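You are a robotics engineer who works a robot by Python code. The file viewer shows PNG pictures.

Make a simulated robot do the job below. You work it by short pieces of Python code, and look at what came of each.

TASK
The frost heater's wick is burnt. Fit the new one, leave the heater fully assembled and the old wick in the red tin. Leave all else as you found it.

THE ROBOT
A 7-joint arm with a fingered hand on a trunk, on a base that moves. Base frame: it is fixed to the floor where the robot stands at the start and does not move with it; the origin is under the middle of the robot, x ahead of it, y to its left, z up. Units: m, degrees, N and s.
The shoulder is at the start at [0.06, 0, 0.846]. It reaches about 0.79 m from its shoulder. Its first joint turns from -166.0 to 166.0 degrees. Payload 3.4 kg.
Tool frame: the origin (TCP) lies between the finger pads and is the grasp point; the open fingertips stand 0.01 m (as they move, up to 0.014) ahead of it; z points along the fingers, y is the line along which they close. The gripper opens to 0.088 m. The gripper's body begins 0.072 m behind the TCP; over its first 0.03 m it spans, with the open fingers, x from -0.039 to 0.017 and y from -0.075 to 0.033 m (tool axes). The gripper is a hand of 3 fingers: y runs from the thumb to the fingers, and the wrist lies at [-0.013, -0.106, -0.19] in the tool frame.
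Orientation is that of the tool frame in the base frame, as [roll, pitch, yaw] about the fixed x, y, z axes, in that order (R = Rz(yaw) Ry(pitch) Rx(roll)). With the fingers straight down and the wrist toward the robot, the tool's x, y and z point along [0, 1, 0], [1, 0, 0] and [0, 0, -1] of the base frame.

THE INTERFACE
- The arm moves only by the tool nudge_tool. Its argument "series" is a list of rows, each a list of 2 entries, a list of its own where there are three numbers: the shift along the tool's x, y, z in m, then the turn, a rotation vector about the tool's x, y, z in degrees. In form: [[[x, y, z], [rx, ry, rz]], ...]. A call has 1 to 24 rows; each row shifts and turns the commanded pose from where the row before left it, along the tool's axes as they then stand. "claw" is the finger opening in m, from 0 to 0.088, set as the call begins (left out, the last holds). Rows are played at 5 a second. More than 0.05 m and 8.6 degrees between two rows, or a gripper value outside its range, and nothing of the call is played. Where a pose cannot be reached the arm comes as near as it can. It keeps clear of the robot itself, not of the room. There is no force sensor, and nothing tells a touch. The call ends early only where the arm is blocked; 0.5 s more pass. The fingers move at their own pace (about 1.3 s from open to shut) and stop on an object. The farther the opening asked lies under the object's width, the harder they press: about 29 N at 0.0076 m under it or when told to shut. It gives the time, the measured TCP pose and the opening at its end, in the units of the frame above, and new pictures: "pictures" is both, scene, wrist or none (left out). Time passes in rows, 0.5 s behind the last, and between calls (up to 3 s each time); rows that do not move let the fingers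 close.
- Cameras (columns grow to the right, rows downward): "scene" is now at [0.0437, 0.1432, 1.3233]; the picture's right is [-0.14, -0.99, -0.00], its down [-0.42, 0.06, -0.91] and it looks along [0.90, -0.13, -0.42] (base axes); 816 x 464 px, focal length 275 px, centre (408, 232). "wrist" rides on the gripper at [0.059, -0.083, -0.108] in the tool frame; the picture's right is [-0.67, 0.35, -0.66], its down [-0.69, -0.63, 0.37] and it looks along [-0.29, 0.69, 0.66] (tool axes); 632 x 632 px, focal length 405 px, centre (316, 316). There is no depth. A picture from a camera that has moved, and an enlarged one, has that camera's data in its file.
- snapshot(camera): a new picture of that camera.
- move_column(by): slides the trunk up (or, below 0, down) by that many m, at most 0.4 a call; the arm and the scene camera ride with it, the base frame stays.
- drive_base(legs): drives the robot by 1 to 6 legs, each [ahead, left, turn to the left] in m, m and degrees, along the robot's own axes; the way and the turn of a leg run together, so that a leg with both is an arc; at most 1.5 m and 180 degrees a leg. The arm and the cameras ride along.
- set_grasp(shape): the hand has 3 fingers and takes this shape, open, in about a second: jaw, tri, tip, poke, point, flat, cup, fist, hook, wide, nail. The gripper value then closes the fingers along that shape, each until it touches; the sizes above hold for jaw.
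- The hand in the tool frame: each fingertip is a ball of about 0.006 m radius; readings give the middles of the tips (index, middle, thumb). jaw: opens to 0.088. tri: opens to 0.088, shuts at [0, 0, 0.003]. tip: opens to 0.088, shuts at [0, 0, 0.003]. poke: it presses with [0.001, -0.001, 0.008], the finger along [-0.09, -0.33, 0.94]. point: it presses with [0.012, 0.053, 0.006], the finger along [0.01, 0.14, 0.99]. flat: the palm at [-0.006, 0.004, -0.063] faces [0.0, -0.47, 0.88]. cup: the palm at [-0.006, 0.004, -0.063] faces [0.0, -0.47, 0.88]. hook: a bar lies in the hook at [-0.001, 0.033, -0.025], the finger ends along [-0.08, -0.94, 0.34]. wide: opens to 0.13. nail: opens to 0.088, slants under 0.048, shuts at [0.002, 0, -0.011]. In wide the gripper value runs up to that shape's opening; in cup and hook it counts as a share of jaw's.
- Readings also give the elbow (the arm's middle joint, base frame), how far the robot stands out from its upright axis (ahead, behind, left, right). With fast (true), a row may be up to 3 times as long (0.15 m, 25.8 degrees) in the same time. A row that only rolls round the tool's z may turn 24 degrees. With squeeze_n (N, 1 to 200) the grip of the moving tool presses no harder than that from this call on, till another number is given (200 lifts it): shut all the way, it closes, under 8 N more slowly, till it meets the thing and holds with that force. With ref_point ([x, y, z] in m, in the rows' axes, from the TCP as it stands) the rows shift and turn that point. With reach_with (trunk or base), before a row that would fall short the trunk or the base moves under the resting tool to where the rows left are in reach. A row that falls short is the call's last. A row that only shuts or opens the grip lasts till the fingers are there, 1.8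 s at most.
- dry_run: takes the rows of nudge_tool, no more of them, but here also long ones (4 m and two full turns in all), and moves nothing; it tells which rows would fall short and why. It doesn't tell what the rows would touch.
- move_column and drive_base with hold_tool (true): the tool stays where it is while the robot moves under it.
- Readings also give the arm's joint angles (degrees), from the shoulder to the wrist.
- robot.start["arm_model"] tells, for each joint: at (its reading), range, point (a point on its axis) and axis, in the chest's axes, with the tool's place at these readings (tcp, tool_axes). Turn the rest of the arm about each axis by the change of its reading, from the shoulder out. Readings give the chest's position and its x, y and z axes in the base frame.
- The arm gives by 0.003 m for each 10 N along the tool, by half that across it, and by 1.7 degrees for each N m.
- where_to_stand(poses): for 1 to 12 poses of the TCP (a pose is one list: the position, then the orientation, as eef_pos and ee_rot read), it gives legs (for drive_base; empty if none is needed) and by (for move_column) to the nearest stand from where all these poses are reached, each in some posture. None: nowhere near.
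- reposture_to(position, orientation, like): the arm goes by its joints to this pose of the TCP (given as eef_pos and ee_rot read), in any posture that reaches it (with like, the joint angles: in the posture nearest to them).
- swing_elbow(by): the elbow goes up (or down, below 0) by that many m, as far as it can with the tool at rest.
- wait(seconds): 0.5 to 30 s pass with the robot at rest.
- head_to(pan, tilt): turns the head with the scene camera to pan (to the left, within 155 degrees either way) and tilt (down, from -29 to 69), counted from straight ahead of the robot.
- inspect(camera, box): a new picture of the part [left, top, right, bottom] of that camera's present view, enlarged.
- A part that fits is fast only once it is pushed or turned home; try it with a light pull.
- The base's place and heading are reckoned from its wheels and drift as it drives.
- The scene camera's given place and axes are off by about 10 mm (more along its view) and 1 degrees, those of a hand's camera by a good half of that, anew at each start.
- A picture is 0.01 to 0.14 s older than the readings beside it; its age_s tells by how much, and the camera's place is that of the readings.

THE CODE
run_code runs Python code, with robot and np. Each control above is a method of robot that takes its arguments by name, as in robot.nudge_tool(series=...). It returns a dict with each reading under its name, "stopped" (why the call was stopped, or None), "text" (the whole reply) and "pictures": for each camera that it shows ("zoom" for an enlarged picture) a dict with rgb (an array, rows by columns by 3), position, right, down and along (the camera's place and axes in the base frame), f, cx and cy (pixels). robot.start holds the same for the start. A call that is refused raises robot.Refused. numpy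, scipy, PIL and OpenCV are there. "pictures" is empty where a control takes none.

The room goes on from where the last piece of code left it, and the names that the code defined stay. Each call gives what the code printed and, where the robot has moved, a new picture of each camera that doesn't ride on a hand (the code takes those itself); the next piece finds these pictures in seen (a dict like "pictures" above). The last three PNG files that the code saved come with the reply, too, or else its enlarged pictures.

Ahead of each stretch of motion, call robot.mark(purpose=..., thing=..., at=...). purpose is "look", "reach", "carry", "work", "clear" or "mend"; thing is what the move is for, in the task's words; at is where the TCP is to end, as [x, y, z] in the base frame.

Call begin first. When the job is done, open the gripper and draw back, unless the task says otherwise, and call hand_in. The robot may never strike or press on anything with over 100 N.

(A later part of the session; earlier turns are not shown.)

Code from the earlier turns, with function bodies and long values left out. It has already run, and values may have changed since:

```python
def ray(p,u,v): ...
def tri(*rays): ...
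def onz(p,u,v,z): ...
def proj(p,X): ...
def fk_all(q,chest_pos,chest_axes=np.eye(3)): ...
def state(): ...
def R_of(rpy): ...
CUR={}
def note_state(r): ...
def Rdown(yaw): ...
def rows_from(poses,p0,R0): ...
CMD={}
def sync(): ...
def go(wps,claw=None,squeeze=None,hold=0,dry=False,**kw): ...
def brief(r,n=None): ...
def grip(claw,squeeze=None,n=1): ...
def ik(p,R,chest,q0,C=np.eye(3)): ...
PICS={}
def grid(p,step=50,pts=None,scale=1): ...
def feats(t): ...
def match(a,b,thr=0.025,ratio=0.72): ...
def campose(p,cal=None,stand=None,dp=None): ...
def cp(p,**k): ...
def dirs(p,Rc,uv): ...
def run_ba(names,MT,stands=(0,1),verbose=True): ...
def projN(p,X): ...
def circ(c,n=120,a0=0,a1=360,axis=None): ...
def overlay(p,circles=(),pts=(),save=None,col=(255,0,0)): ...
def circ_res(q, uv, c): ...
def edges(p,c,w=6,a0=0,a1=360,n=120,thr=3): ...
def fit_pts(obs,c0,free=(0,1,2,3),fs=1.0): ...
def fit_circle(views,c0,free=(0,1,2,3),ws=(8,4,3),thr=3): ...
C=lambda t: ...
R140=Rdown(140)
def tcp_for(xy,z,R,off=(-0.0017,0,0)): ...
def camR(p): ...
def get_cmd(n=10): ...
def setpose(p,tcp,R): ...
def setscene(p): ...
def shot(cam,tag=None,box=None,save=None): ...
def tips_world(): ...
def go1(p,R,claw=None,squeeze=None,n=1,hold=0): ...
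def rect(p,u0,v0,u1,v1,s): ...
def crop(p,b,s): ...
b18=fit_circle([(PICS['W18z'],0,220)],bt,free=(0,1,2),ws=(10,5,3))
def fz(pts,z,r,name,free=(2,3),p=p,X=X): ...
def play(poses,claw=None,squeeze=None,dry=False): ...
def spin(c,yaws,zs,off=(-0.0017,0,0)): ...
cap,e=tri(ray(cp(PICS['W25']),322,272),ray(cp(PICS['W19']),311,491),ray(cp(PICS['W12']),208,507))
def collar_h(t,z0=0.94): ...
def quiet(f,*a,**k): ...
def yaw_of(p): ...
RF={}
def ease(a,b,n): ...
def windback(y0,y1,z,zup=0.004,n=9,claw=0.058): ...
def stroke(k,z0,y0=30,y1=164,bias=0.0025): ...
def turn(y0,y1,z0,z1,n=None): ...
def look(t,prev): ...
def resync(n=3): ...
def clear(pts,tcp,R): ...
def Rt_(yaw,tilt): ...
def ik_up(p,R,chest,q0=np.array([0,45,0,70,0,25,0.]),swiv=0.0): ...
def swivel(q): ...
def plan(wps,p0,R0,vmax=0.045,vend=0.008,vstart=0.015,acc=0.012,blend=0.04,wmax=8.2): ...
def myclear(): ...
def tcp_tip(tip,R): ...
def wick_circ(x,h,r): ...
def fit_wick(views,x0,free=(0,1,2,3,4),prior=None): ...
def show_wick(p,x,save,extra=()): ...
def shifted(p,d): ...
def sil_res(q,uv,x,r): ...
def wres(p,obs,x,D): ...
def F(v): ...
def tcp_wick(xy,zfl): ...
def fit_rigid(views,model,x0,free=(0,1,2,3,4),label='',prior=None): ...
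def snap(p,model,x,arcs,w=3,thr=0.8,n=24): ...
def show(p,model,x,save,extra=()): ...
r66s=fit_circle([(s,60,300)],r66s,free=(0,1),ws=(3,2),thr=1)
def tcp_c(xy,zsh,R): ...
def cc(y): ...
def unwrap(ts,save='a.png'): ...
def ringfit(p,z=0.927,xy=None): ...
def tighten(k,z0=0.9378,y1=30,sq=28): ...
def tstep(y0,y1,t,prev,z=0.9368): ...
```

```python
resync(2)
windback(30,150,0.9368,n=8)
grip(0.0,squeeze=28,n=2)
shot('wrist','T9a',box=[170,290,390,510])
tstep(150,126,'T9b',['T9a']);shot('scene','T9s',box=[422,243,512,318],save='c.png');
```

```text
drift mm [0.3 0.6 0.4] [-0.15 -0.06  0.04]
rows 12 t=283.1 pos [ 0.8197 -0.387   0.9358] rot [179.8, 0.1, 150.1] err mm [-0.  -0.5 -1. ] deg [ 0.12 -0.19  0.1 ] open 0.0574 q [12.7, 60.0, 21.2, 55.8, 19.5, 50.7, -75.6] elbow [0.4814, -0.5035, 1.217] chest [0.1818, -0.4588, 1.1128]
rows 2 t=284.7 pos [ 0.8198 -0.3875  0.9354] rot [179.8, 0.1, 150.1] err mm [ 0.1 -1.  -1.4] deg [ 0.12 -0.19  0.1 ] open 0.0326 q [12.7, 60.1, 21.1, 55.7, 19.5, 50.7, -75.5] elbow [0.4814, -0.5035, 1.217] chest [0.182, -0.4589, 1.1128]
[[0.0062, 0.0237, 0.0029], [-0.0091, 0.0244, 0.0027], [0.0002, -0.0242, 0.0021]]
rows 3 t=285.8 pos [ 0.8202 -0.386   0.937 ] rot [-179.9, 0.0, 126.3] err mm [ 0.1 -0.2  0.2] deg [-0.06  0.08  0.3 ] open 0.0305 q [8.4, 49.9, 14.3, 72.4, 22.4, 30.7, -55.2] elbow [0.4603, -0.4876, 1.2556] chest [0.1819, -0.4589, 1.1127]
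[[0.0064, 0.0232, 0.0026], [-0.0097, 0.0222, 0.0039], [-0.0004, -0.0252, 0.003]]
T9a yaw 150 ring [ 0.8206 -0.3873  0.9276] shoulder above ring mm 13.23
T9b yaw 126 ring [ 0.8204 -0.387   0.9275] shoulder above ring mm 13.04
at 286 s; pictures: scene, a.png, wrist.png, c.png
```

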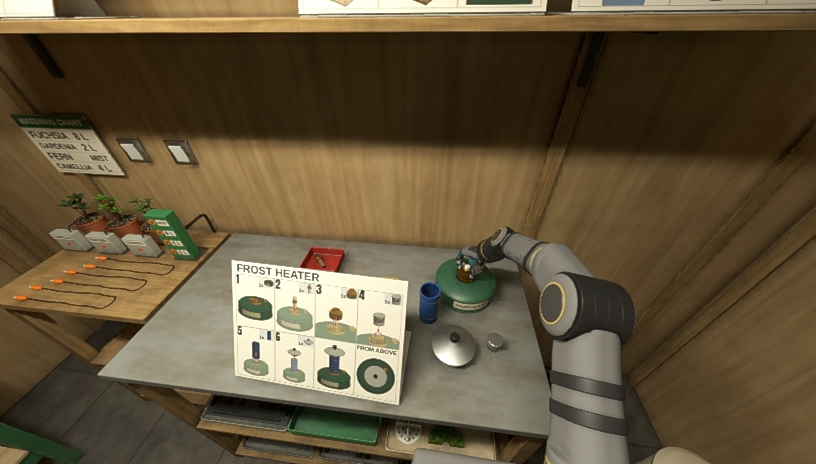

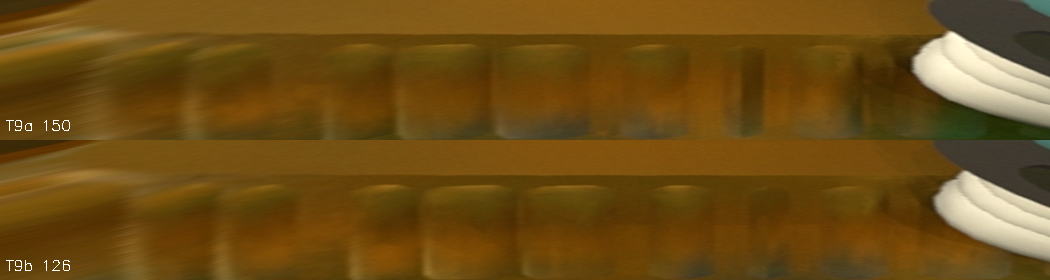

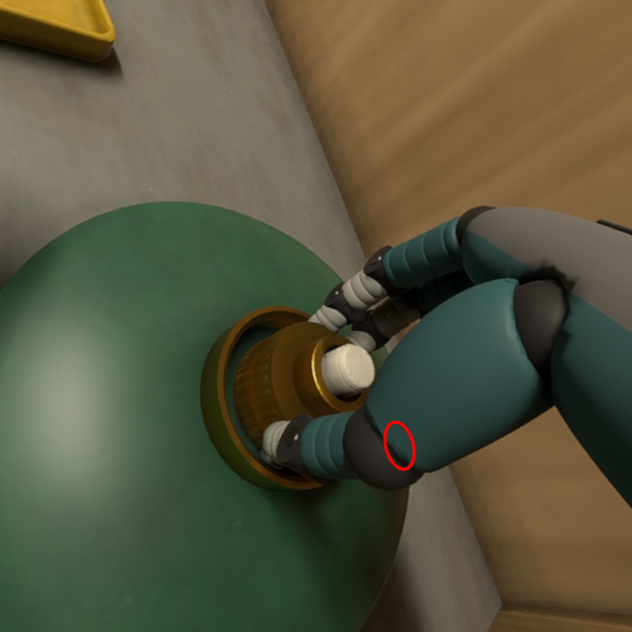

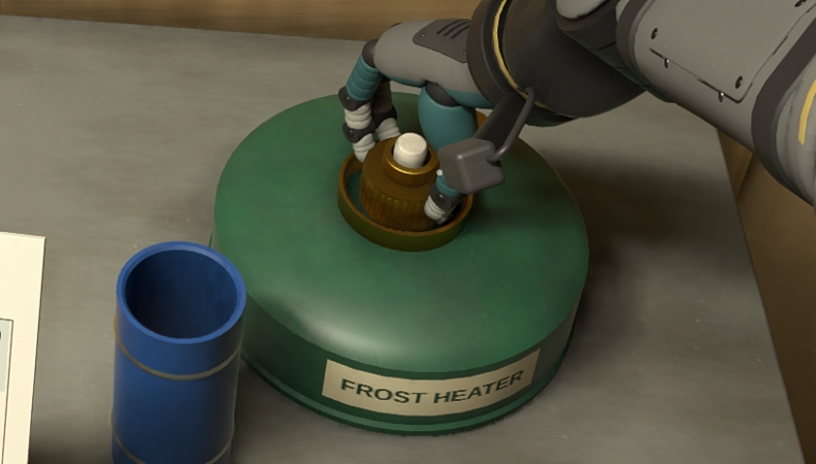

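```python
tstep(126,102,'T9c',['T9a','T9b']);shot('scene','T9s2',box=[422,243,512,318],save='c.png');
```

```text
rows 3 t=286.8 pos [ 0.8211 -0.385   0.9352] rot [-179.8, -0.1, 102.1] err mm [ 0.3  0.4 -1.6] deg [0.06 0.22 0.1 ] open 0.0303 q [-8.4, 44.7, -4.6, 80.2, 21.7, 19.7, -24.5] elbow [0.4467, -0.4349, 1.2751] chest [0.1818, -0.4587, 1.1127]
[[0.0051, 0.0229, 0.0029], [-0.0097, 0.0222, 0.0039], [-0.0011, -0.0249, 0.0026]]
T9a yaw 150 ring [ 0.8206 -0.3873  0.9276] shoulder above ring mm 13.23
T9b yaw 126 ring [ 0.8204 -0.387   0.9275] shoulder above ring mm 13.04
T9c yaw 102 ring [ 0.8203 -0.3867  0.9276] shoulder above ring mm 12.86
at 287 s; pictures: scene, a.png, wrist.png, c.png
```

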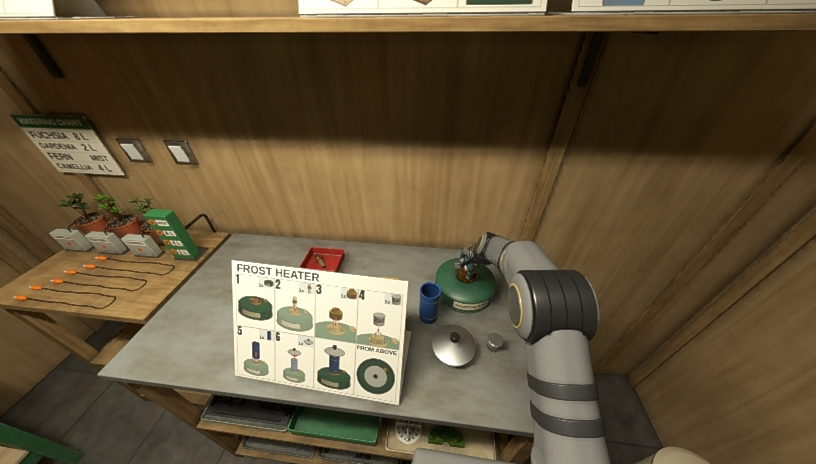

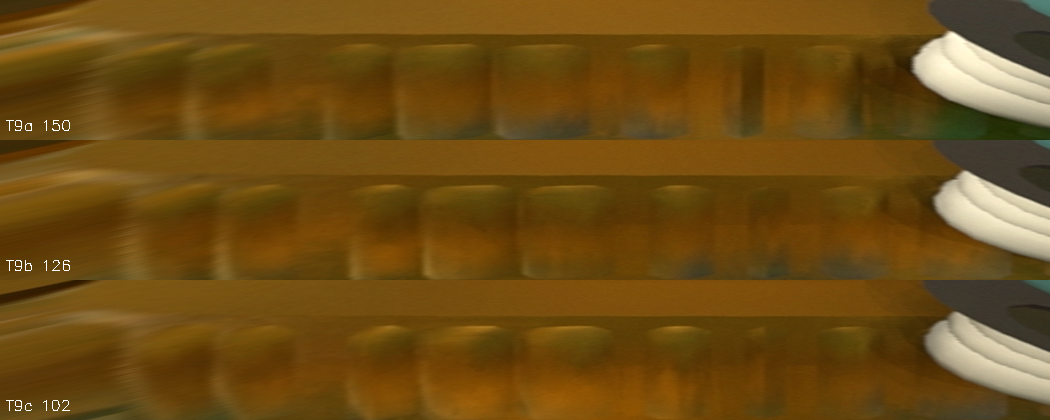

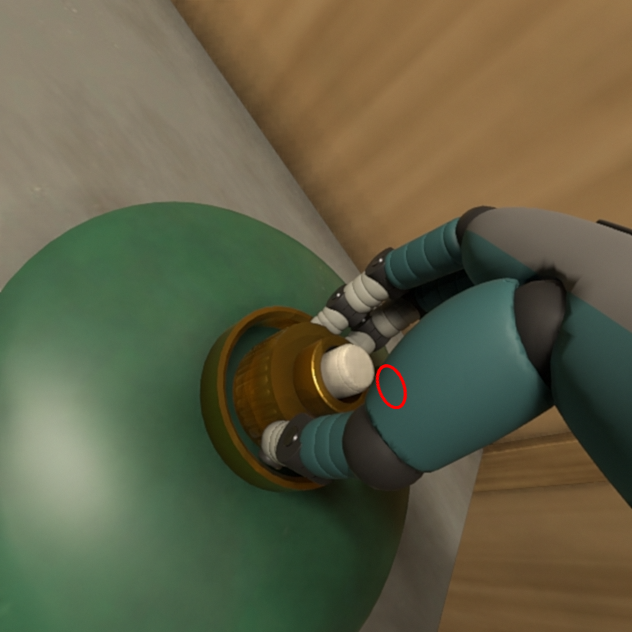

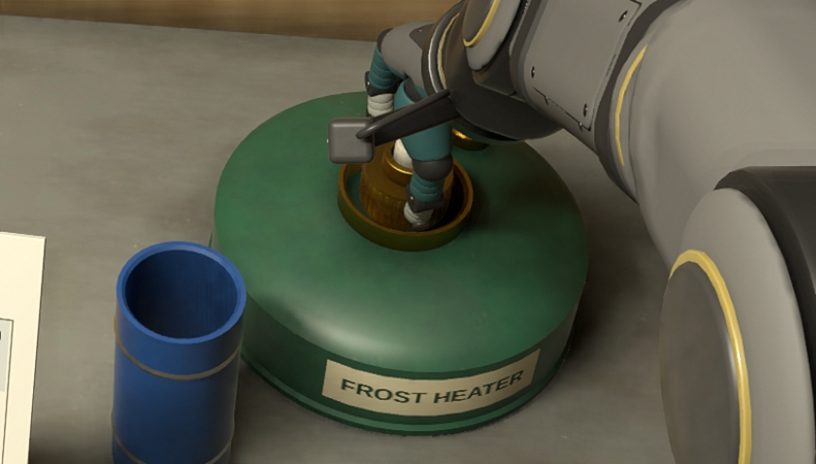

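```python
tstep(102,78,'T9d',['T9a','T9c']);shot('scene','T9s3',box=[422,243,512,318],save='c.png');
```

```text
rows 3 t=288.0 pos [ 0.8219 -0.3825  0.937 ] rot [180.0, 0.0, 78.4] err mm [0.1 2.7 0.2] deg [0.  0.  0.4] open 0.0297 q [-32.6, 49.5, -32.6, 79.9, 20.1, 22.2, 12.2] elbow [0.435, -0.3609, 1.2633] chest [0.1807, -0.4583, 1.115]
[[0.0051, 0.022, 0.003], [-0.01, 0.0236, 0.0045], [0.0008, -0.0243, 0.0017]]
T9a yaw 150 ring [ 0.8206 -0.3873  0.9276] shoulder above ring mm 13.23
T9c yaw 102 ring [ 0.8203 -0.3867  0.9276] shoulder above ring mm 12.86
T9d yaw 78 ring [ 0.8203 -0.3896  0.9275] shoulder above ring mm 12.91
at 288 s; pictures: scene, a.png, wrist.png, c.png
```

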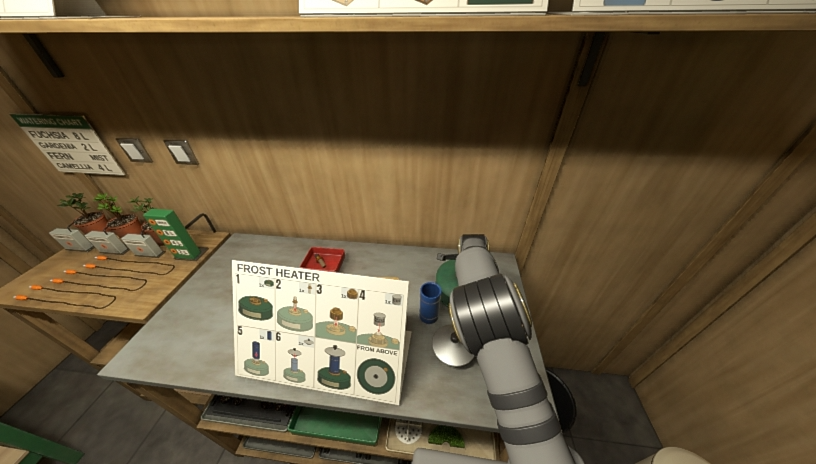

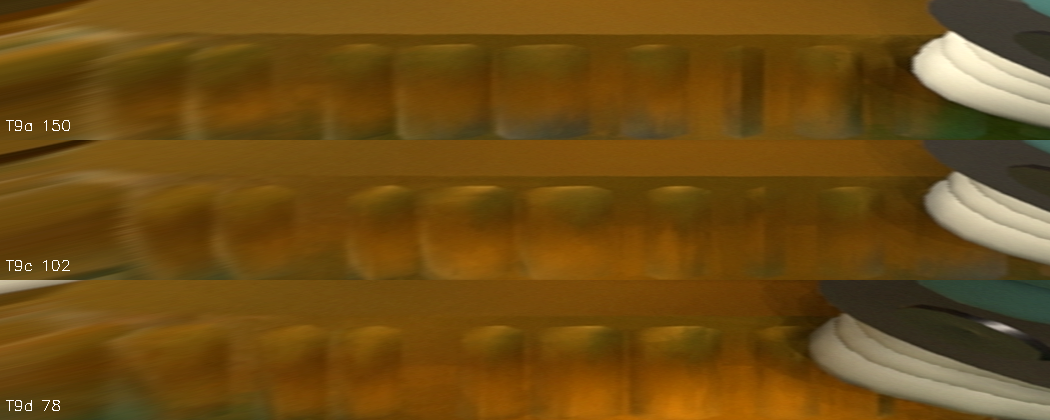

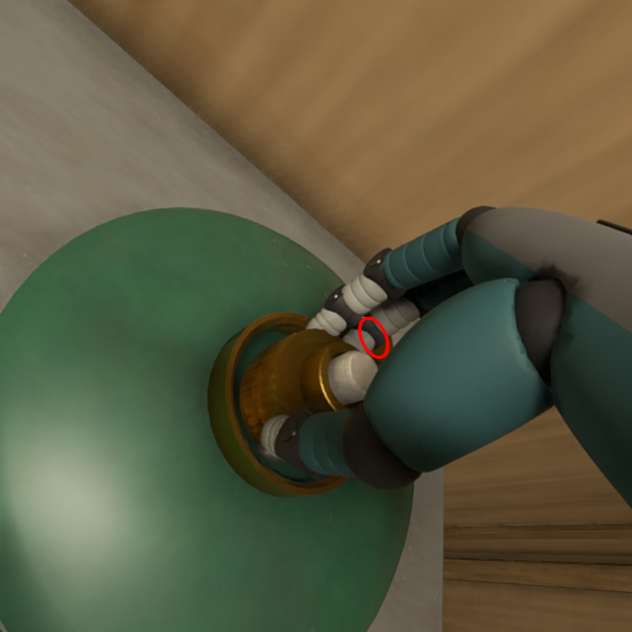

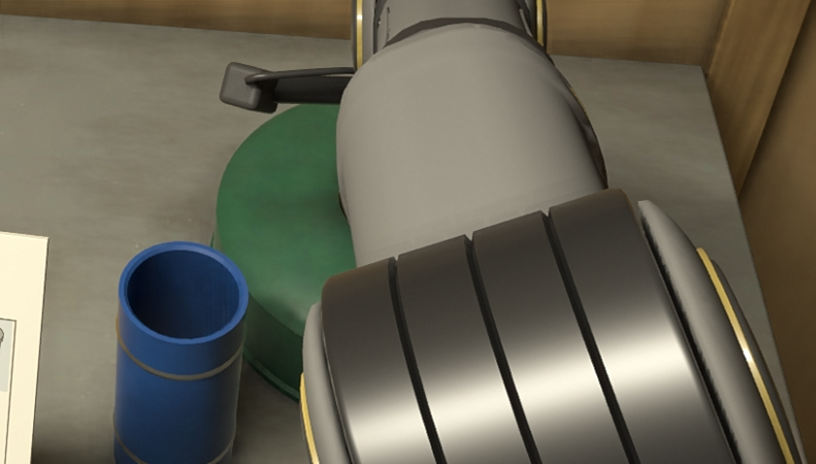

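```python
tstep(78,68,'T9e',['T9c','T9d'])
```

```text
rows 2 t=288.8 pos [ 0.8229 -0.3806  0.9356] rot [179.8, -0.3, 68.7] err mm [ 0.7  4.7 -1.2] deg [ 0.21 -0.3   0.7 ] open 0.0283 q [-39.3, 54.0, -41.5, 77.6, 20.3, 26.7, 26.0] elbow [0.4337, -0.3374, 1.2505] chest [0.1809, -0.4579, 1.115]
[[0.0062, 0.0208, 0.0037], [-0.0087, 0.0255, 0.0038], [-0.002, -0.025, 0.0011]]
T9c yaw 102 ring [ 0.8203 -0.3867  0.9276] shoulder above ring mm 12.86
T9d yaw 78 ring [ 0.8203 -0.3896  0.9275] shoulder above ring mm 12.91
T9e yaw 68 ring [ 0.8188 -0.3885  0.9315] shoulder above ring mm 14.13
at 289 s; pictures: scene, a.png, wrist.png
```

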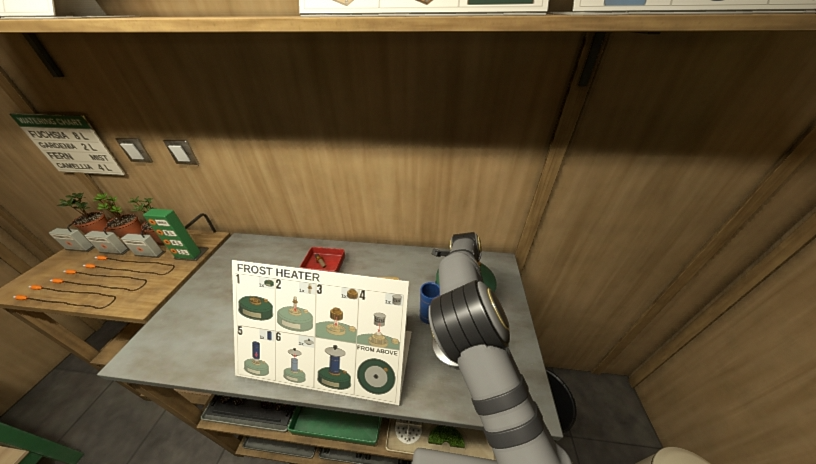

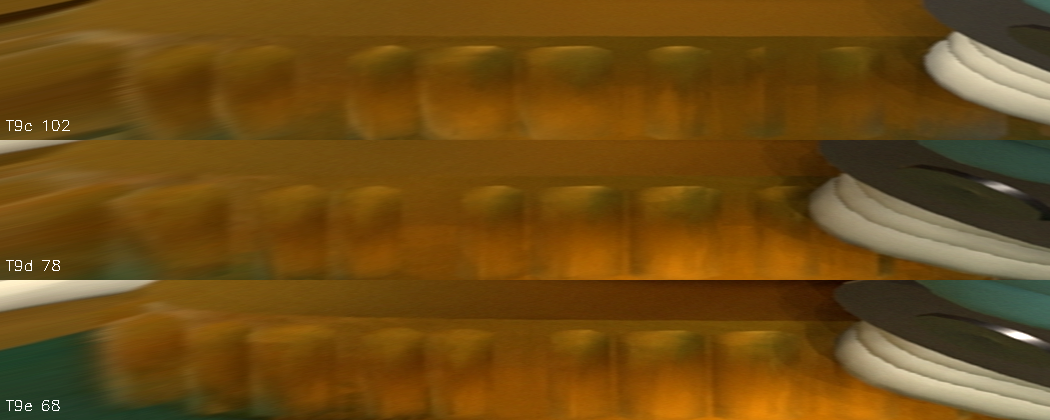

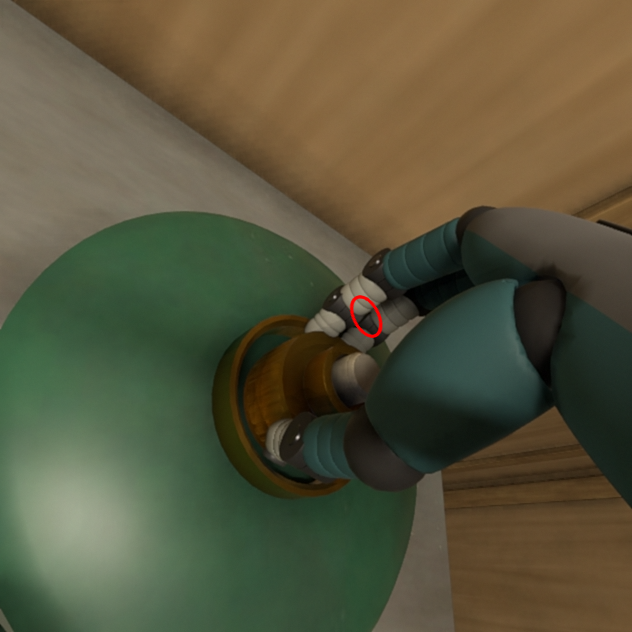

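```python
robot.mark(purpose='clear', thing='collar of the frost heater', at=[0.82,-0.386,0.98])
grip(0.06,n=1);resync(2)
G_b2=tcp_for((0.6287,-0.4620),0.8705,R140)
robot.mark(purpose='reach', thing='burner of the frost heater', at=G_b2.tolist())
w=[(CMD['p']+[0,0,0.05],Rdown(74)),((0.73,-0.43,1.0),Rdown(112)),(G_b2+[0,0,0.08],R140),(G_b2+[0,0,0.035],R140)]
go(w,dry=True)
go(w,vend=0.008,blend=0.03,acc=0.01)
p=shot('wrist','W70z',box=[150,300,370,520],save='a.png');shot('scene','S70',box=[422,243,512,318],save='c.png');
```

```text
rows 1 t=291.0 pos [ 0.8214 -0.3851  0.9371] rot [179.9, -0.2, 68.0] err mm [-0.8  0.2  0.3] deg [ 0.15 -0.17 -0.  ] open 0.0599 q [-39.4, 54.0, -42.0, 77.9, 20.2, 26.9, 26.4] elbow [0.4337, -0.3374, 1.2505] chest [0.1815, -0.4585, 1.1146]
[[0.0048, 0.0359, 0.0025], [-0.0093, 0.0361, 0.0043], [0.0002, -0.0369, 0.0024]]
drift mm [ 0.1 -0.3 -0.4] [ 0.06 -0.01 -0.03]
15 rows
every row is in reach
fingertips at the last pose, as now bent (base frame): [[0.646, -0.43, 0.903], [0.657, -0.439, 0.902], [0.603, -0.489, 0.904]]
rows 15 t=295.1 pos [ 0.6264 -0.4604  0.905 ] rot [179.9, 0.2, 139.8] err mm [-1.   0.5 -0.5] deg [-0.05 -0.22 -0.2 ] open 0.0599 q [28.7, 25.7, 14.9, 121.9, 60.7, 31.6, -119.1] elbow [0.3678, -0.5208, 1.3324] chest [0.1812, -0.459, 1.1145]
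at 295 s; pictures: scene, a.png, c.png
```

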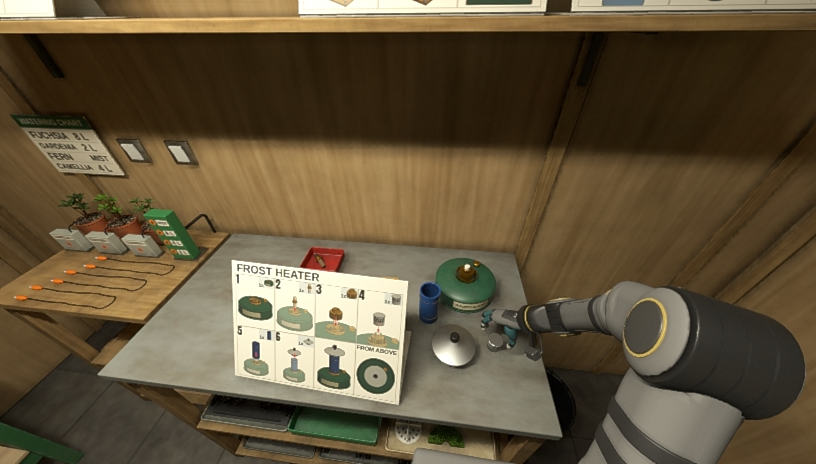

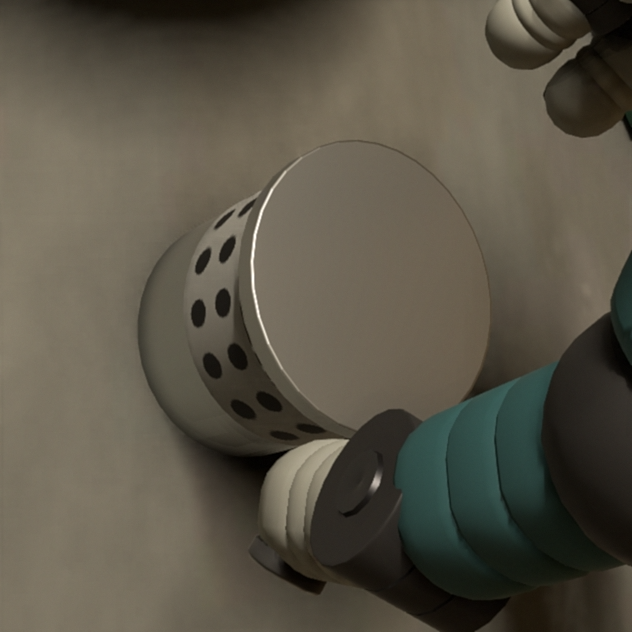

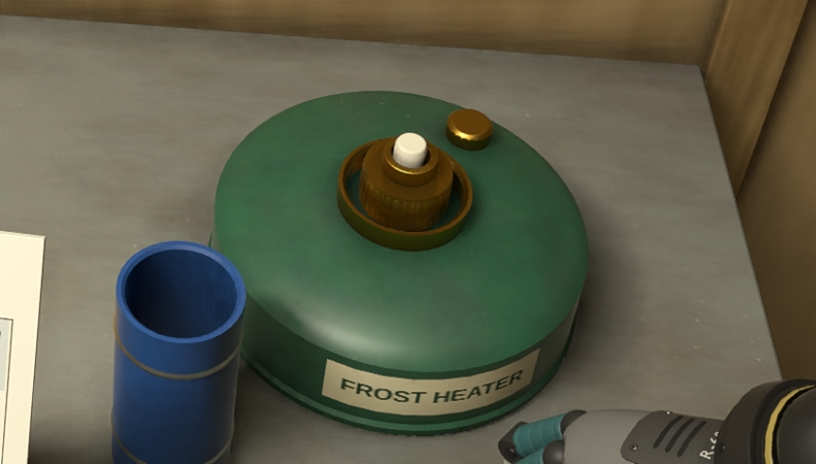

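```python
p=PICS['W70z']
b70=fz([(251,260),(265,200),(305,156),(355,140),(420,165),(470,230),(490,310),(475,380),(268,340),(310,402)],0.884,0.0198,'top',free=(0,1,2),p=p,X=(0.629,-0.462))
b70=fit_circle([p],b70,free=(0,1,2),ws=(4,3))
G_b2=tcp_for(b70[:2],b70[2]-0.013,R140)
go([(G_b2,R140)],claw=0.052,vstart=0.01,vend=0.005,acc=0.005)
grip(0.0,squeeze=22,n=1)
shot('wrist','W71z',box=[170,290,390,510],save='c.png')
HC=np.array([0.8207,-0.3872])
G_b3=tcp_for(HC,0.961,R140)
robot.mark(purpose='carry', thing='burner of the frost heater', at=G_b3.tolist())
go([(G_b2+[0,0,0.085],R140),(G_b3+[-0.05,-0.02,0.045],R140),(G_b3+[0,0,0.042],R140),(G_b3+[0,0,0.026],R140)],vstart=0.008,vend=0.008,blend=0.03,acc=0.008)
print(CUR['r']['fingertips'])
p=shot('wrist','W72z',box=[130,290,390,550],save='a.png');s=shot('scene','S72z',box=[443,238,495,284],save='b.png')
```

```text
top [ 0.6292 -0.4619  0.8838  0.0198] 0.82
circle [ 0.6286 -0.4621  0.8845  0.0198] med px 0.48 106
rows 5 t=296.4 pos [ 0.6254 -0.4606  0.8706] rot [179.8, 0.1, 139.8] err mm [-1.9  0.4 -0.9] deg [ 0.09 -0.21 -0.2 ] open 0.0519 q [30.8, 32.4, 17.1, 121.1, 65.6, 27.6, -127.3] elbow [0.3885, -0.5362, 1.3176] chest [0.1811, -0.4597, 1.1144]
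rows 1 t=298.0 pos [ 0.6253 -0.4606  0.8706] rot [179.9, 0.2, 139.8] err mm [-2.   0.4 -0.9] deg [-0.05 -0.22 -0.2 ] open 0.0241 q [30.8, 32.4, 17.1, 121.1, 65.6, 27.5, -127.3] elbow [0.3885, -0.5362, 1.3176] chest [0.1811, -0.4596, 1.1144]
[[0.0044, 0.0086, 0.0001], [-0.0103, 0.0158, 0.0012], [0.0025, -0.008, -0.0008]]
rows 14 t=302.0 pos [ 0.8199 -0.3864  0.9868] rot [-179.9, 0.1, 139.9] err mm [ 0.5 -0.3 -0.2] deg [-0.14 -0.01 -0.1 ] open 0.0002 q [5.0, 49.2, 6.7, 62.4, 31.7, 48.8, -69.2] elbow [0.4599, -0.4762, 1.2584] chest [0.1815, -0.4594, 1.1144]
[[0.005, -0.0005, 0.0022], [-0.0101, 0.0027, 0.0047], [-0.0019, 0.0015, 0.0007]]
at 304 s; pictures: scene, c.png, a.png, b.png
```

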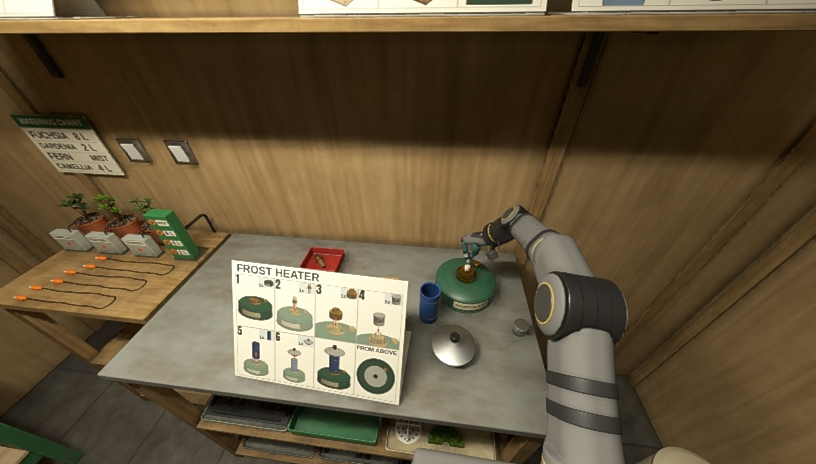

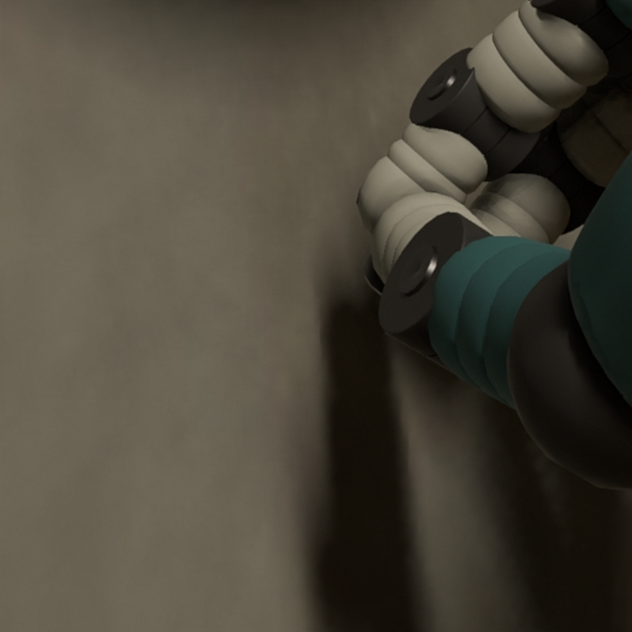

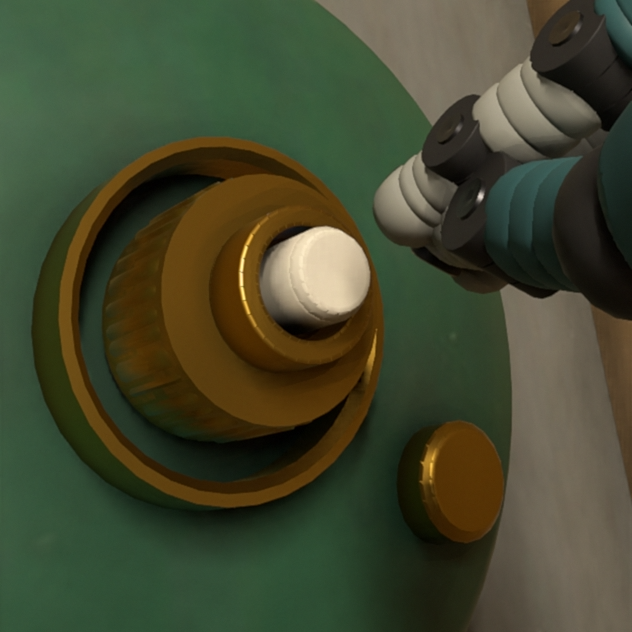

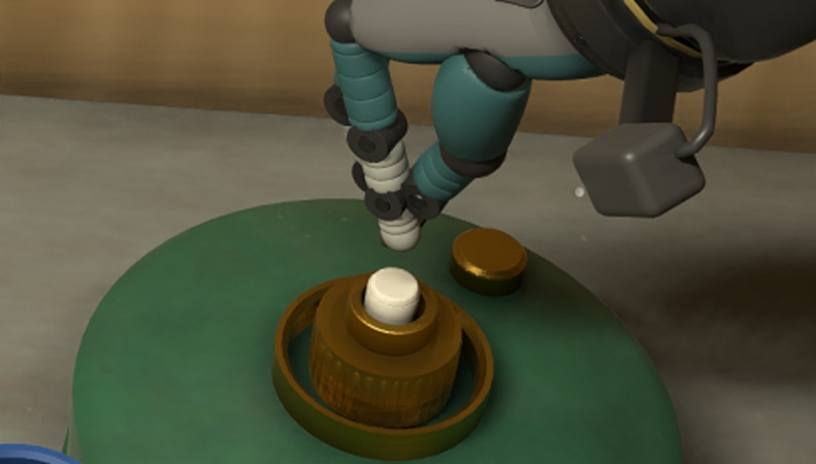

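```python
s=shot('scene','S73',box=[490,305,560,350],save='a.png')
print(onz(cp(s),360,215,0.884))
```

```text
[ 0.6787 -0.5338  0.884 ]
at 306 s; pictures: a.png
```

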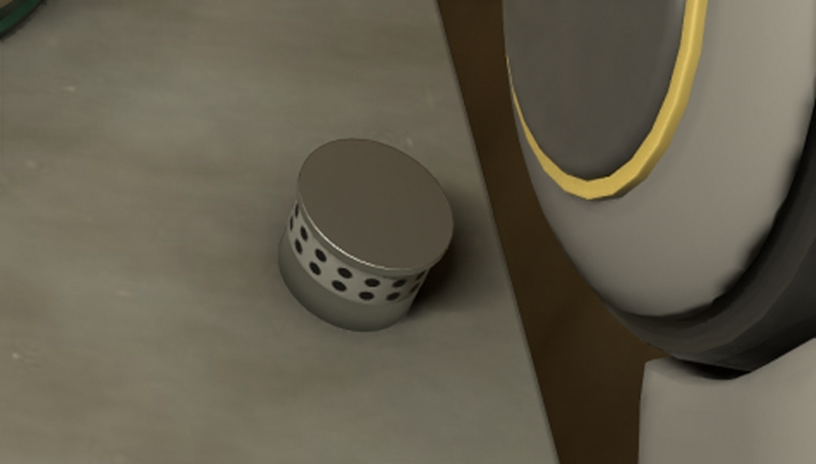

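```python
s=PICS['S73']
b73=fz([(298,185),(315,148),(352,138),(410,160),(453,225),(440,258),(400,269),(340,250)],0.884,0.0198,'top',free=(0,1),p=s,X=(0.68,-0.535))
R175=Rdown(175)
G_b4=tcp_for(b73[:2]+[0.0005,0],0.871,R175,off=(-0.0003,0,0))
robot.mark(purpose='mend', thing='burner of the frost heater', at=G_b4.tolist())
w=[((0.77,-0.44,1.0),Rdown(152)),(G_b4+[0,0,0.085],R175),(G_b4+[0,0,0.033],R175)]
go(w,dry=True)
go(w,claw=0.06,vend=0.008,blend=0.03,acc=0.01)
p=shot('wrist','W74z',box=[150,300,370,520]);b74=fit_circle([p],b73,free=(0,1,2),ws=(16,8,4,3));overlay(p,[b74],save='a.png');
```

```text
top [ 0.683  -0.5385  0.884   0.0198] 0.81
11 rows
every row is in reach
fingertips at the last pose, as now bent (base frame): [[0.678, -0.54, 0.902], [0.692, -0.535, 0.9], [0.685, -0.536, 0.903]]
rows 11 t=309.3 pos [ 0.6843 -0.5387  0.905 ] rot [-179.9, -0.2, 175.0] err mm [ 1.1 -0.2  1. ] deg [-0.08  0.21  0.  ] open 0.06 q [29.5, 49.4, 10.9, 79.5, 29.4, 66.6, -122.3] elbow [0.4352, -0.5637, 1.2627] chest [0.1812, -0.4594, 1.1159]
circle [ 0.6825 -0.5398  0.884   0.0198] med px 0.46 108
at 309 s; pictures: scene, a.png
```

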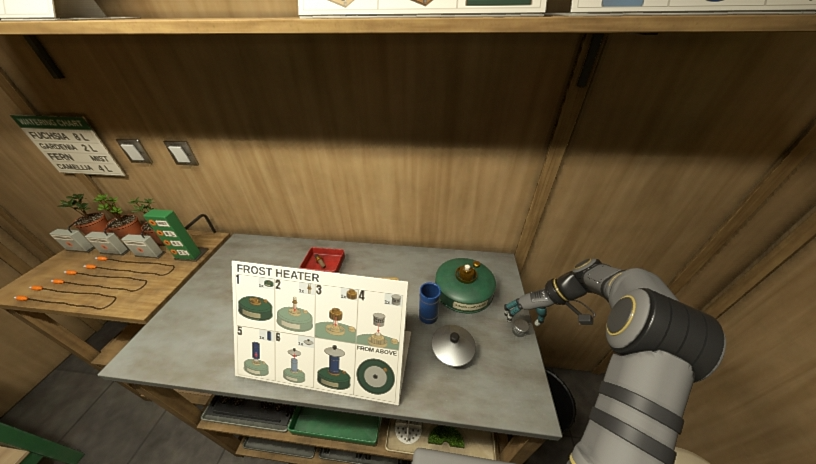

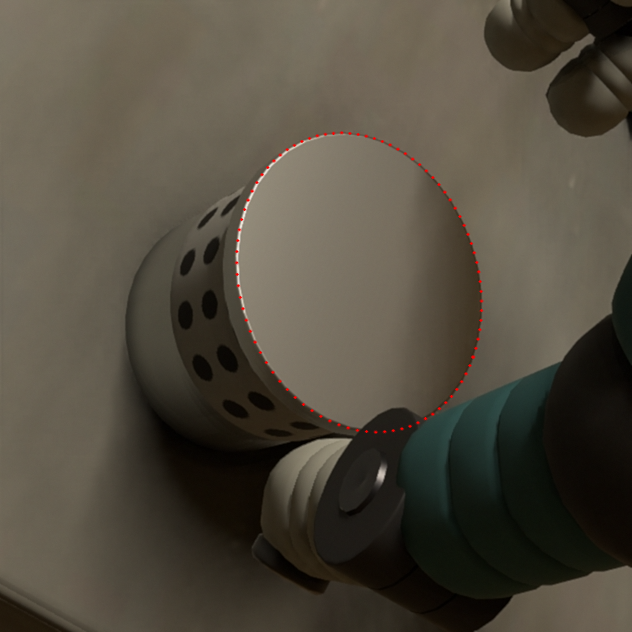

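```python
G_b4=tcp_for(b74[:2],0.8705,R175,off=(-0.0003,0,0))
go([(G_b4,R175)],claw=0.05,vstart=0.01,vend=0.005,acc=0.005)
p=shot('wrist','W75z',box=[170,290,390,510]);b75=fit_circle([(p,35,255)],b74,free=(0,1,2),ws=(12,6,3));overlay(p,[b75],tips_world(),save='a.png')
print('in tool',CMD['R'].T@(b75[:3]-CMD['p']),CUR['r']['fingertips'])
```

```text
rows 5 t=310.6 pos [ 0.6832 -0.5392  0.8718] rot [-179.9, -0.2, 175.0] err mm [1.  0.5 1.3] deg [-0.08  0.21  0.  ] open 0.0499 q [29.7, 54.0, 11.0, 78.5, 29.3, 63.7, -124.5] elbow [0.4437, -0.5696, 1.2427] chest [0.1812, -0.4594, 1.1159]
circle [ 0.6822 -0.54    0.8846  0.0198] med px 0.25 113
in tool [-0.0001 -0.0002 -0.0141] [[0.0053, 0.0305, 0.0038], [-0.0091, 0.0315, 0.003], [0.0003, -0.0304, 0.0035]]
at 311 s; pictures: scene, a.png
```

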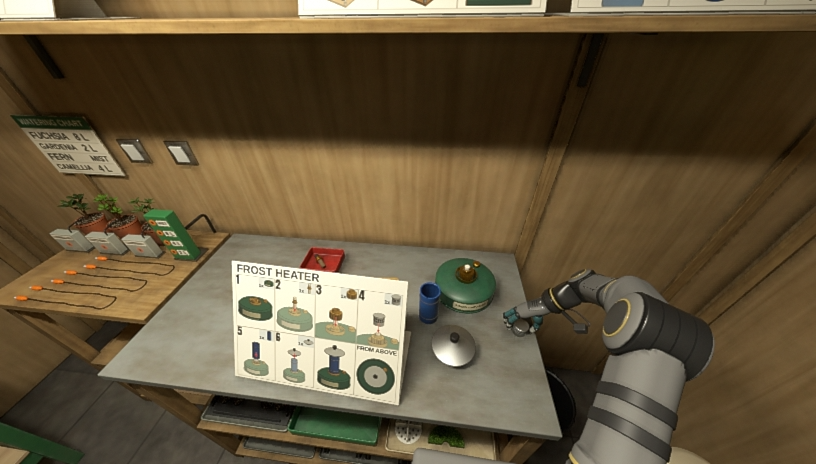

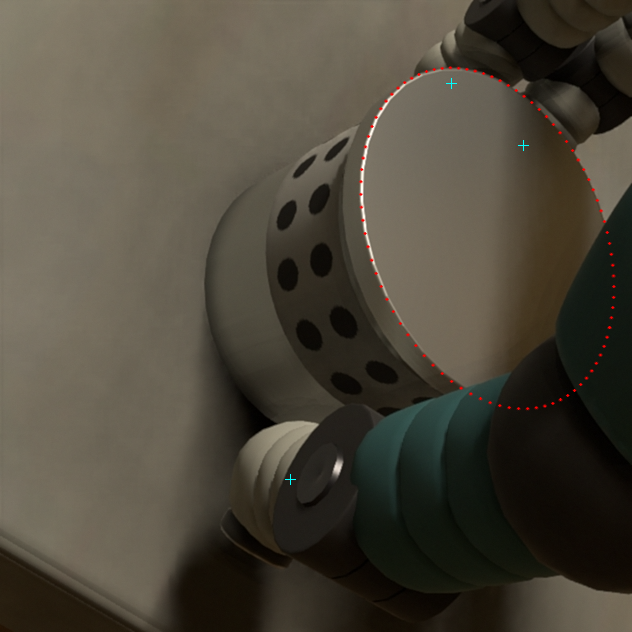

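```python
grip(0.022,squeeze=7,n=2)
p=shot('wrist','W76z',box=[170,290,390,510]);b76=fit_circle([(p,35,255)],b75,free=(0,1,2),ws=(16,8,3));overlay(p,[b76],tips_world(),save='a.png')
print('in tool',CMD['R'].T@(b76[:3]-CMD['p']))
```

```text
rows 2 t=311.8 pos [ 0.6834 -0.5392  0.8719] rot [-179.9, -0.2, 174.8] err mm [1.2 0.5 1.4] deg [-0.08  0.21 -0.2 ] open 0.0293 q [29.7, 54.0, 11.0, 78.6, 29.3, 63.7, -124.5] elbow [0.4437, -0.5696, 1.2427] chest [0.1812, -0.4593, 1.1159]
[[0.005, 0.0212, 0.0043], [-0.0094, 0.0207, 0.004], [0.0004, -0.0213, 0.0017]]
circle [ 0.6827 -0.5394  0.8841  0.0198] med px 0.25 110
in tool [-0.0005  0.0004 -0.0136]
at 312 s; pictures: scene, a.png
```

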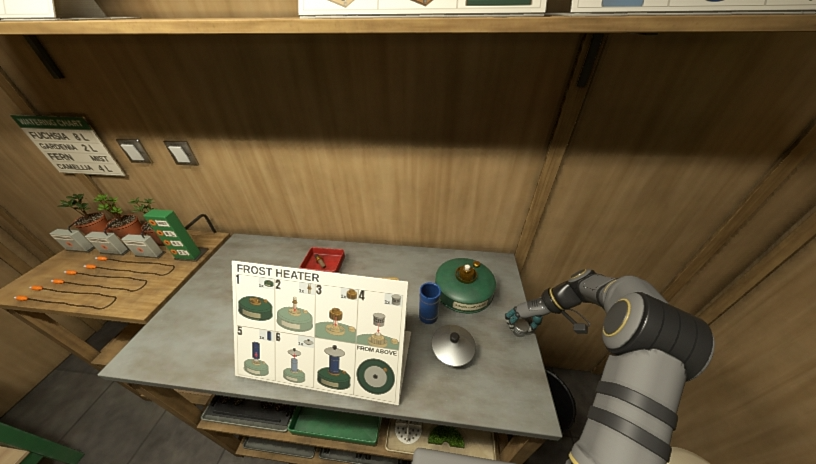

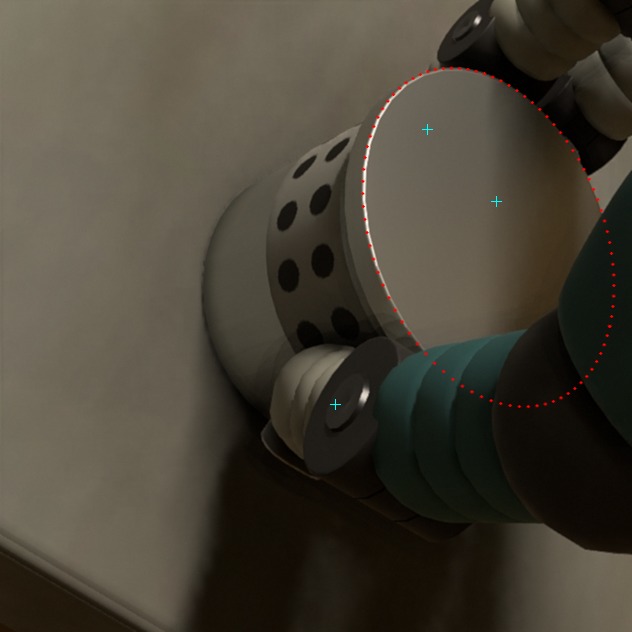

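```python
robot.mark(purpose='carry', thing='burner of the frost heater', at=G_b3.tolist())
go([(G_b4+[0,0.002,0.02],R175)],claw=0.022,squeeze=10,vstart=0.005,acc=0.003,vend=0.01)
F=np.array(CUR['r']['fingertips']);print(F)
p=shot('wrist','W77z',box=[170,290,390,510]);b77=fit_circle([(p,35,255)],b76+[0,0.002,0.02,0],free=(0,1,2),ws=(12,6,3));ot=CMD['R'].T@(b77[:3]-CMD['p']);print(ot)
if abs(F[0,1]-F[2,1]-0.0415)<0.003 and np.linalg.norm(ot-[-0.0005,0.0004,-0.0136])<0.002:
    G_b3=tcp_for(HC,0.9604,R140,off=(ot[0],ot[1],0))
    go([(G_b4+[0.01,0.015,0.10],Rdown(170)),(G_b3+[-0.04,-0.045,0.047],Rdown(148)),(G_b3+[0,0,0.043],R140),(G_b3+[0,0,0.026],R140)],vstart=0.015,vend=0.008,blend=0.03,acc=0.008)
    print(CUR['r']['fingertips'])
p=shot('wrist','W78z',box=[130,290,390,550],save='a.png');s=shot('scene','S78z',box=[443,238,495,284],save='b.png')
```

```text
rows 3 t=313.1 pos [ 0.6818 -0.5395  0.8898] rot [-179.9, -0.2, 174.8] err mm [-0.4 -1.8 -0.7] deg [-0.08  0.21 -0.2 ] open 0.0292 q [29.8, 51.0, 11.2, 79.8, 29.2, 65.0, -123.3] elbow [0.4368, -0.5631, 1.2531] chest [0.1812, -0.4593, 1.1159]
[[ 0.0048  0.0214  0.0033]
 [-0.0094  0.0207  0.004 ]
 [ 0.0004 -0.0213  0.0017]]
circle [ 0.6838 -0.5369  0.9037  0.0198] med px 0.54 107
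[-0.0016  0.0009 -0.0132]
rows 12 t=316.0 pos [ 0.8196 -0.3869  0.987 ] rot [179.9, 0.0, 140.1] err mm [0.7 0.  0.6] deg [ 0.08 -0.06  0.1 ] open 0.0288 q [5.7, 49.1, 7.6, 63.0, 31.2, 48.4, -69.6] elbow [0.4584, -0.479, 1.2587] chest [0.1813, -0.459, 1.1159]
[[0.0047, 0.0202, 0.0035], [-0.0094, 0.0207, 0.004], [-0.0007, -0.0215, 0.0023]]
at 316 s; pictures: scene, a.png, b.png
```

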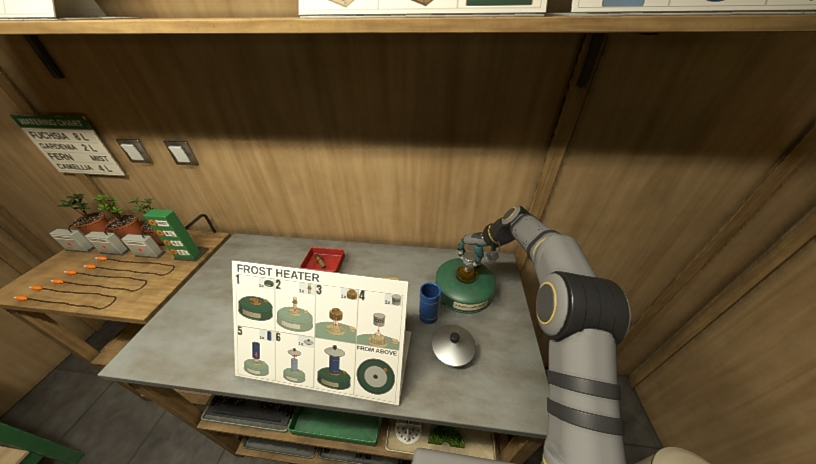

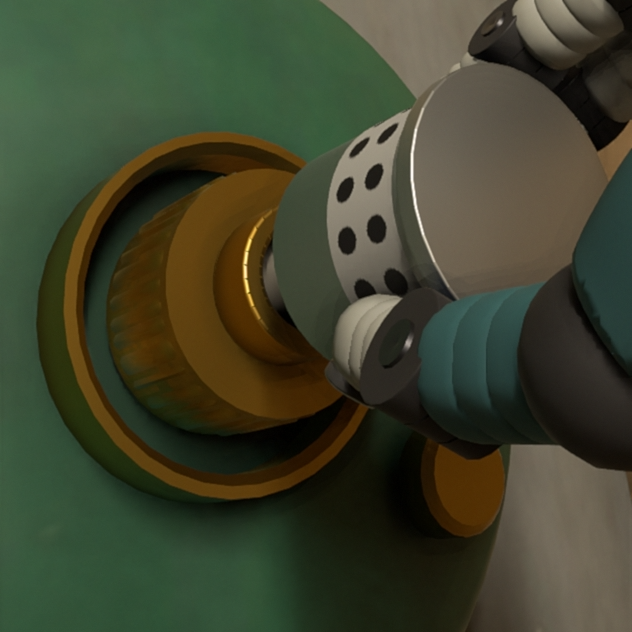

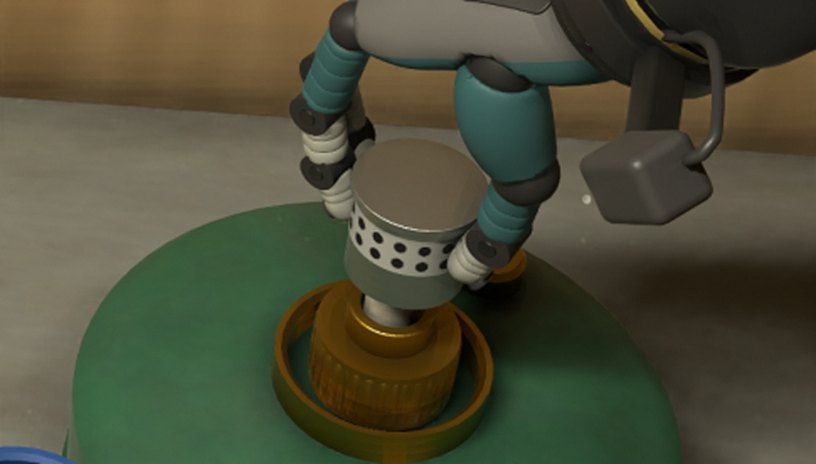

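```python
p=PICS['W78z'];s=PICS['S78z']
r78=ringfit(p,0.927);print(r78)
r78s=fit_circle([(s,60,300)],r66s,free=(0,1),ws=(6,3),thr=1);r78s[2]=r78[2];r78s=fit_circle([(s,60,300)],r78s,free=(0,1),ws=(6,3),thr=1)
s2=shifted(s,r78[:3]-r78s[:3])
MB=dict(top=(0,0.0198),bot=(-0.034,0.0178),band=(-0.0215,0.018))
k=PICS['W18z'];xk=np.r_[b18[:3],0,0]
bk,e,n=fit_pts([(k,[(265,260),(272,215),(290,180),(272,305),(292,352)])],[*b18[:2],b18[2]-0.02,0.018],free=(2,),fs=2);print('band',bk[2]-b18[2],e);MB['band']=(bk[2]-b18[2],0.018)
bk,e,n=fit_pts([(k,[(203,290),(210,245),(235,205),(212,350),(240,400)])],[*b18[:2],b18[2]-0.034,0.0178],free=(2,),fs=2);print('bot',bk[2]-b18[2],e);MB['bot']=(bk[2]-b18[2],0.0178)
arcs=dict(top=(-160,20),bot=(-65,15),band=(-65,10))
x0=np.r_[CMD['p']+CMD['R']@ot,0,0]
x=fit_rigid([(p,snap(p,MB,x0,arcs,w=9),1),(s2,snap(s2,MB,x0,dict(top=(-180,180),bot=(-60,50)),w=7),1)],MB,x0)
x78=fit_rigid([(p,snap(p,MB,x,arcs),1),(s2,snap(s2,MB,x,dict(top=(-180,180),bot=(-60,50))),1.3)],MB,x)
fit_rigid([(k,snap(k,MB,xk,arcs),1)],MB,xk,label='ref seated');print(xk, ringfit(k,0.927,xy=(0.822,-0.3855)))
print('bottom centre',np.array(wick_circ(x78,-0.034,0)[:3]))
show(p,MB,x78,'a.png',[r78]);show(s2,MB,x78,'b.png',[r78])
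```

```text
[ 0.8204 -0.3865  0.9262  0.0333]
circle [ 0.8196 -0.3866  0.9281  0.0333] med px 0.24 120
circle [ 0.8212 -0.3869  0.9262  0.0333] med px 0.42 119
band -0.02018322565844588 0.5016334601824418
bot -0.03462648138356794 0.679622702990924
 [ 0.8198 -0.3879  1.0006] tilt deg [0.32 0.07] med px 0.77
 [ 0.8196 -0.388   1.0008] tilt deg [ 0.55 -0.04] med px 0.69
ref seated [ 0.8215 -0.3847  0.9737] tilt deg [-0.53 -0.42] med px 0.59
[ 0.8217 -0.3846  0.9735  0.      0.    ] [ 0.8216 -0.3848  0.9269  0.0333]
bottom centre [ 0.8196 -0.3877  0.9668]
at 316 s; pictures: a.png, b.png
```

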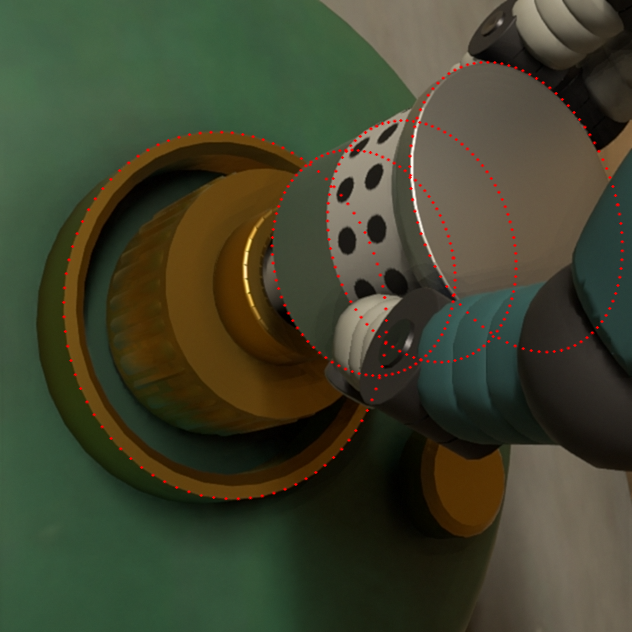

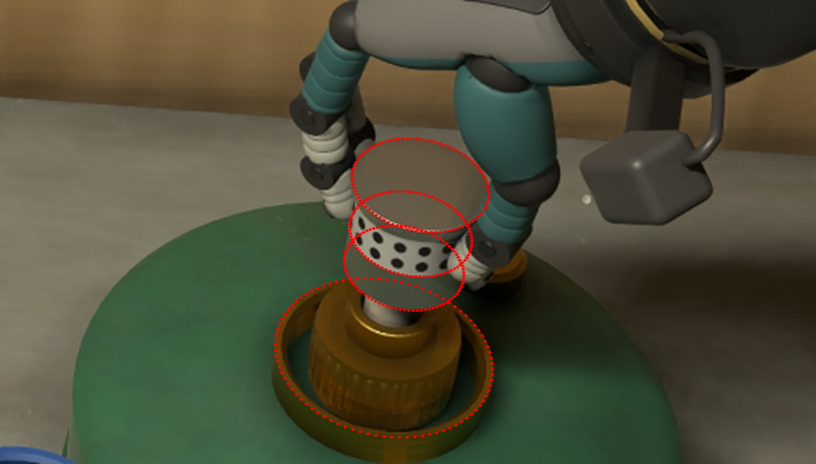

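```python
P0=CMD['p']+[0.0008,0.0011,0]
play([(P0+[0,0,-dz],R140) for dz in (0.003,0.008,0.013,0.017,0.020,0.023,0.0255)])
def burner_h(t):
    p=shot('wrist',t,box=[170,290,390,510]);r=ringfit(p,0.927)
    b=quiet(fit_circle,[(p,0,220)],[*(CMD['p']+CMD['R']@ot)[:2],CUR['p'][2]+0.0135,0.0198],free=(0,1,2),ws=(16,8,4,3))
    b2=quiet(fit_circle,[(p,0,220)],[*r[:2],b[2],0.0198],free=(2,),ws=(8,4,3))
    print(t,'ring',r[:3],'top-ring mm',np.round((b[:3]-r[:3])*1000,2),'if centred',round((b2[2]-r[2])*1000,2),'(was 46.6)');overlay(p,[r,b],save='a.png');return b,r
burner_h('W79z');shot('scene','S79z',box=[443,243,495,289],save='b.png');
```

```text
rows 7 t=317.6 pos [ 0.8199 -0.387   0.9603] rot [179.9, 0.0, 140.1] err mm [ 0.2 -1.2 -0.6] deg [ 0.08 -0.06  0.1 ] open 0.0288 q [6.1, 51.4, 8.5, 64.2, 31.8, 45.4, -71.6] elbow [0.4669, -0.4817, 1.2533] chest [0.1814, -0.459, 1.1159]
[[0.0047, 0.0202, 0.0035], [-0.0094, 0.0207, 0.004], [-0.0007, -0.0215, 0.0023]]
W79z ring [ 0.8215 -0.3872  0.9267] top-ring mm [-1.27  0.26 48.58] if centred 47.47 (was 46.6)
at 318 s; pictures: scene, a.png, b.png
```

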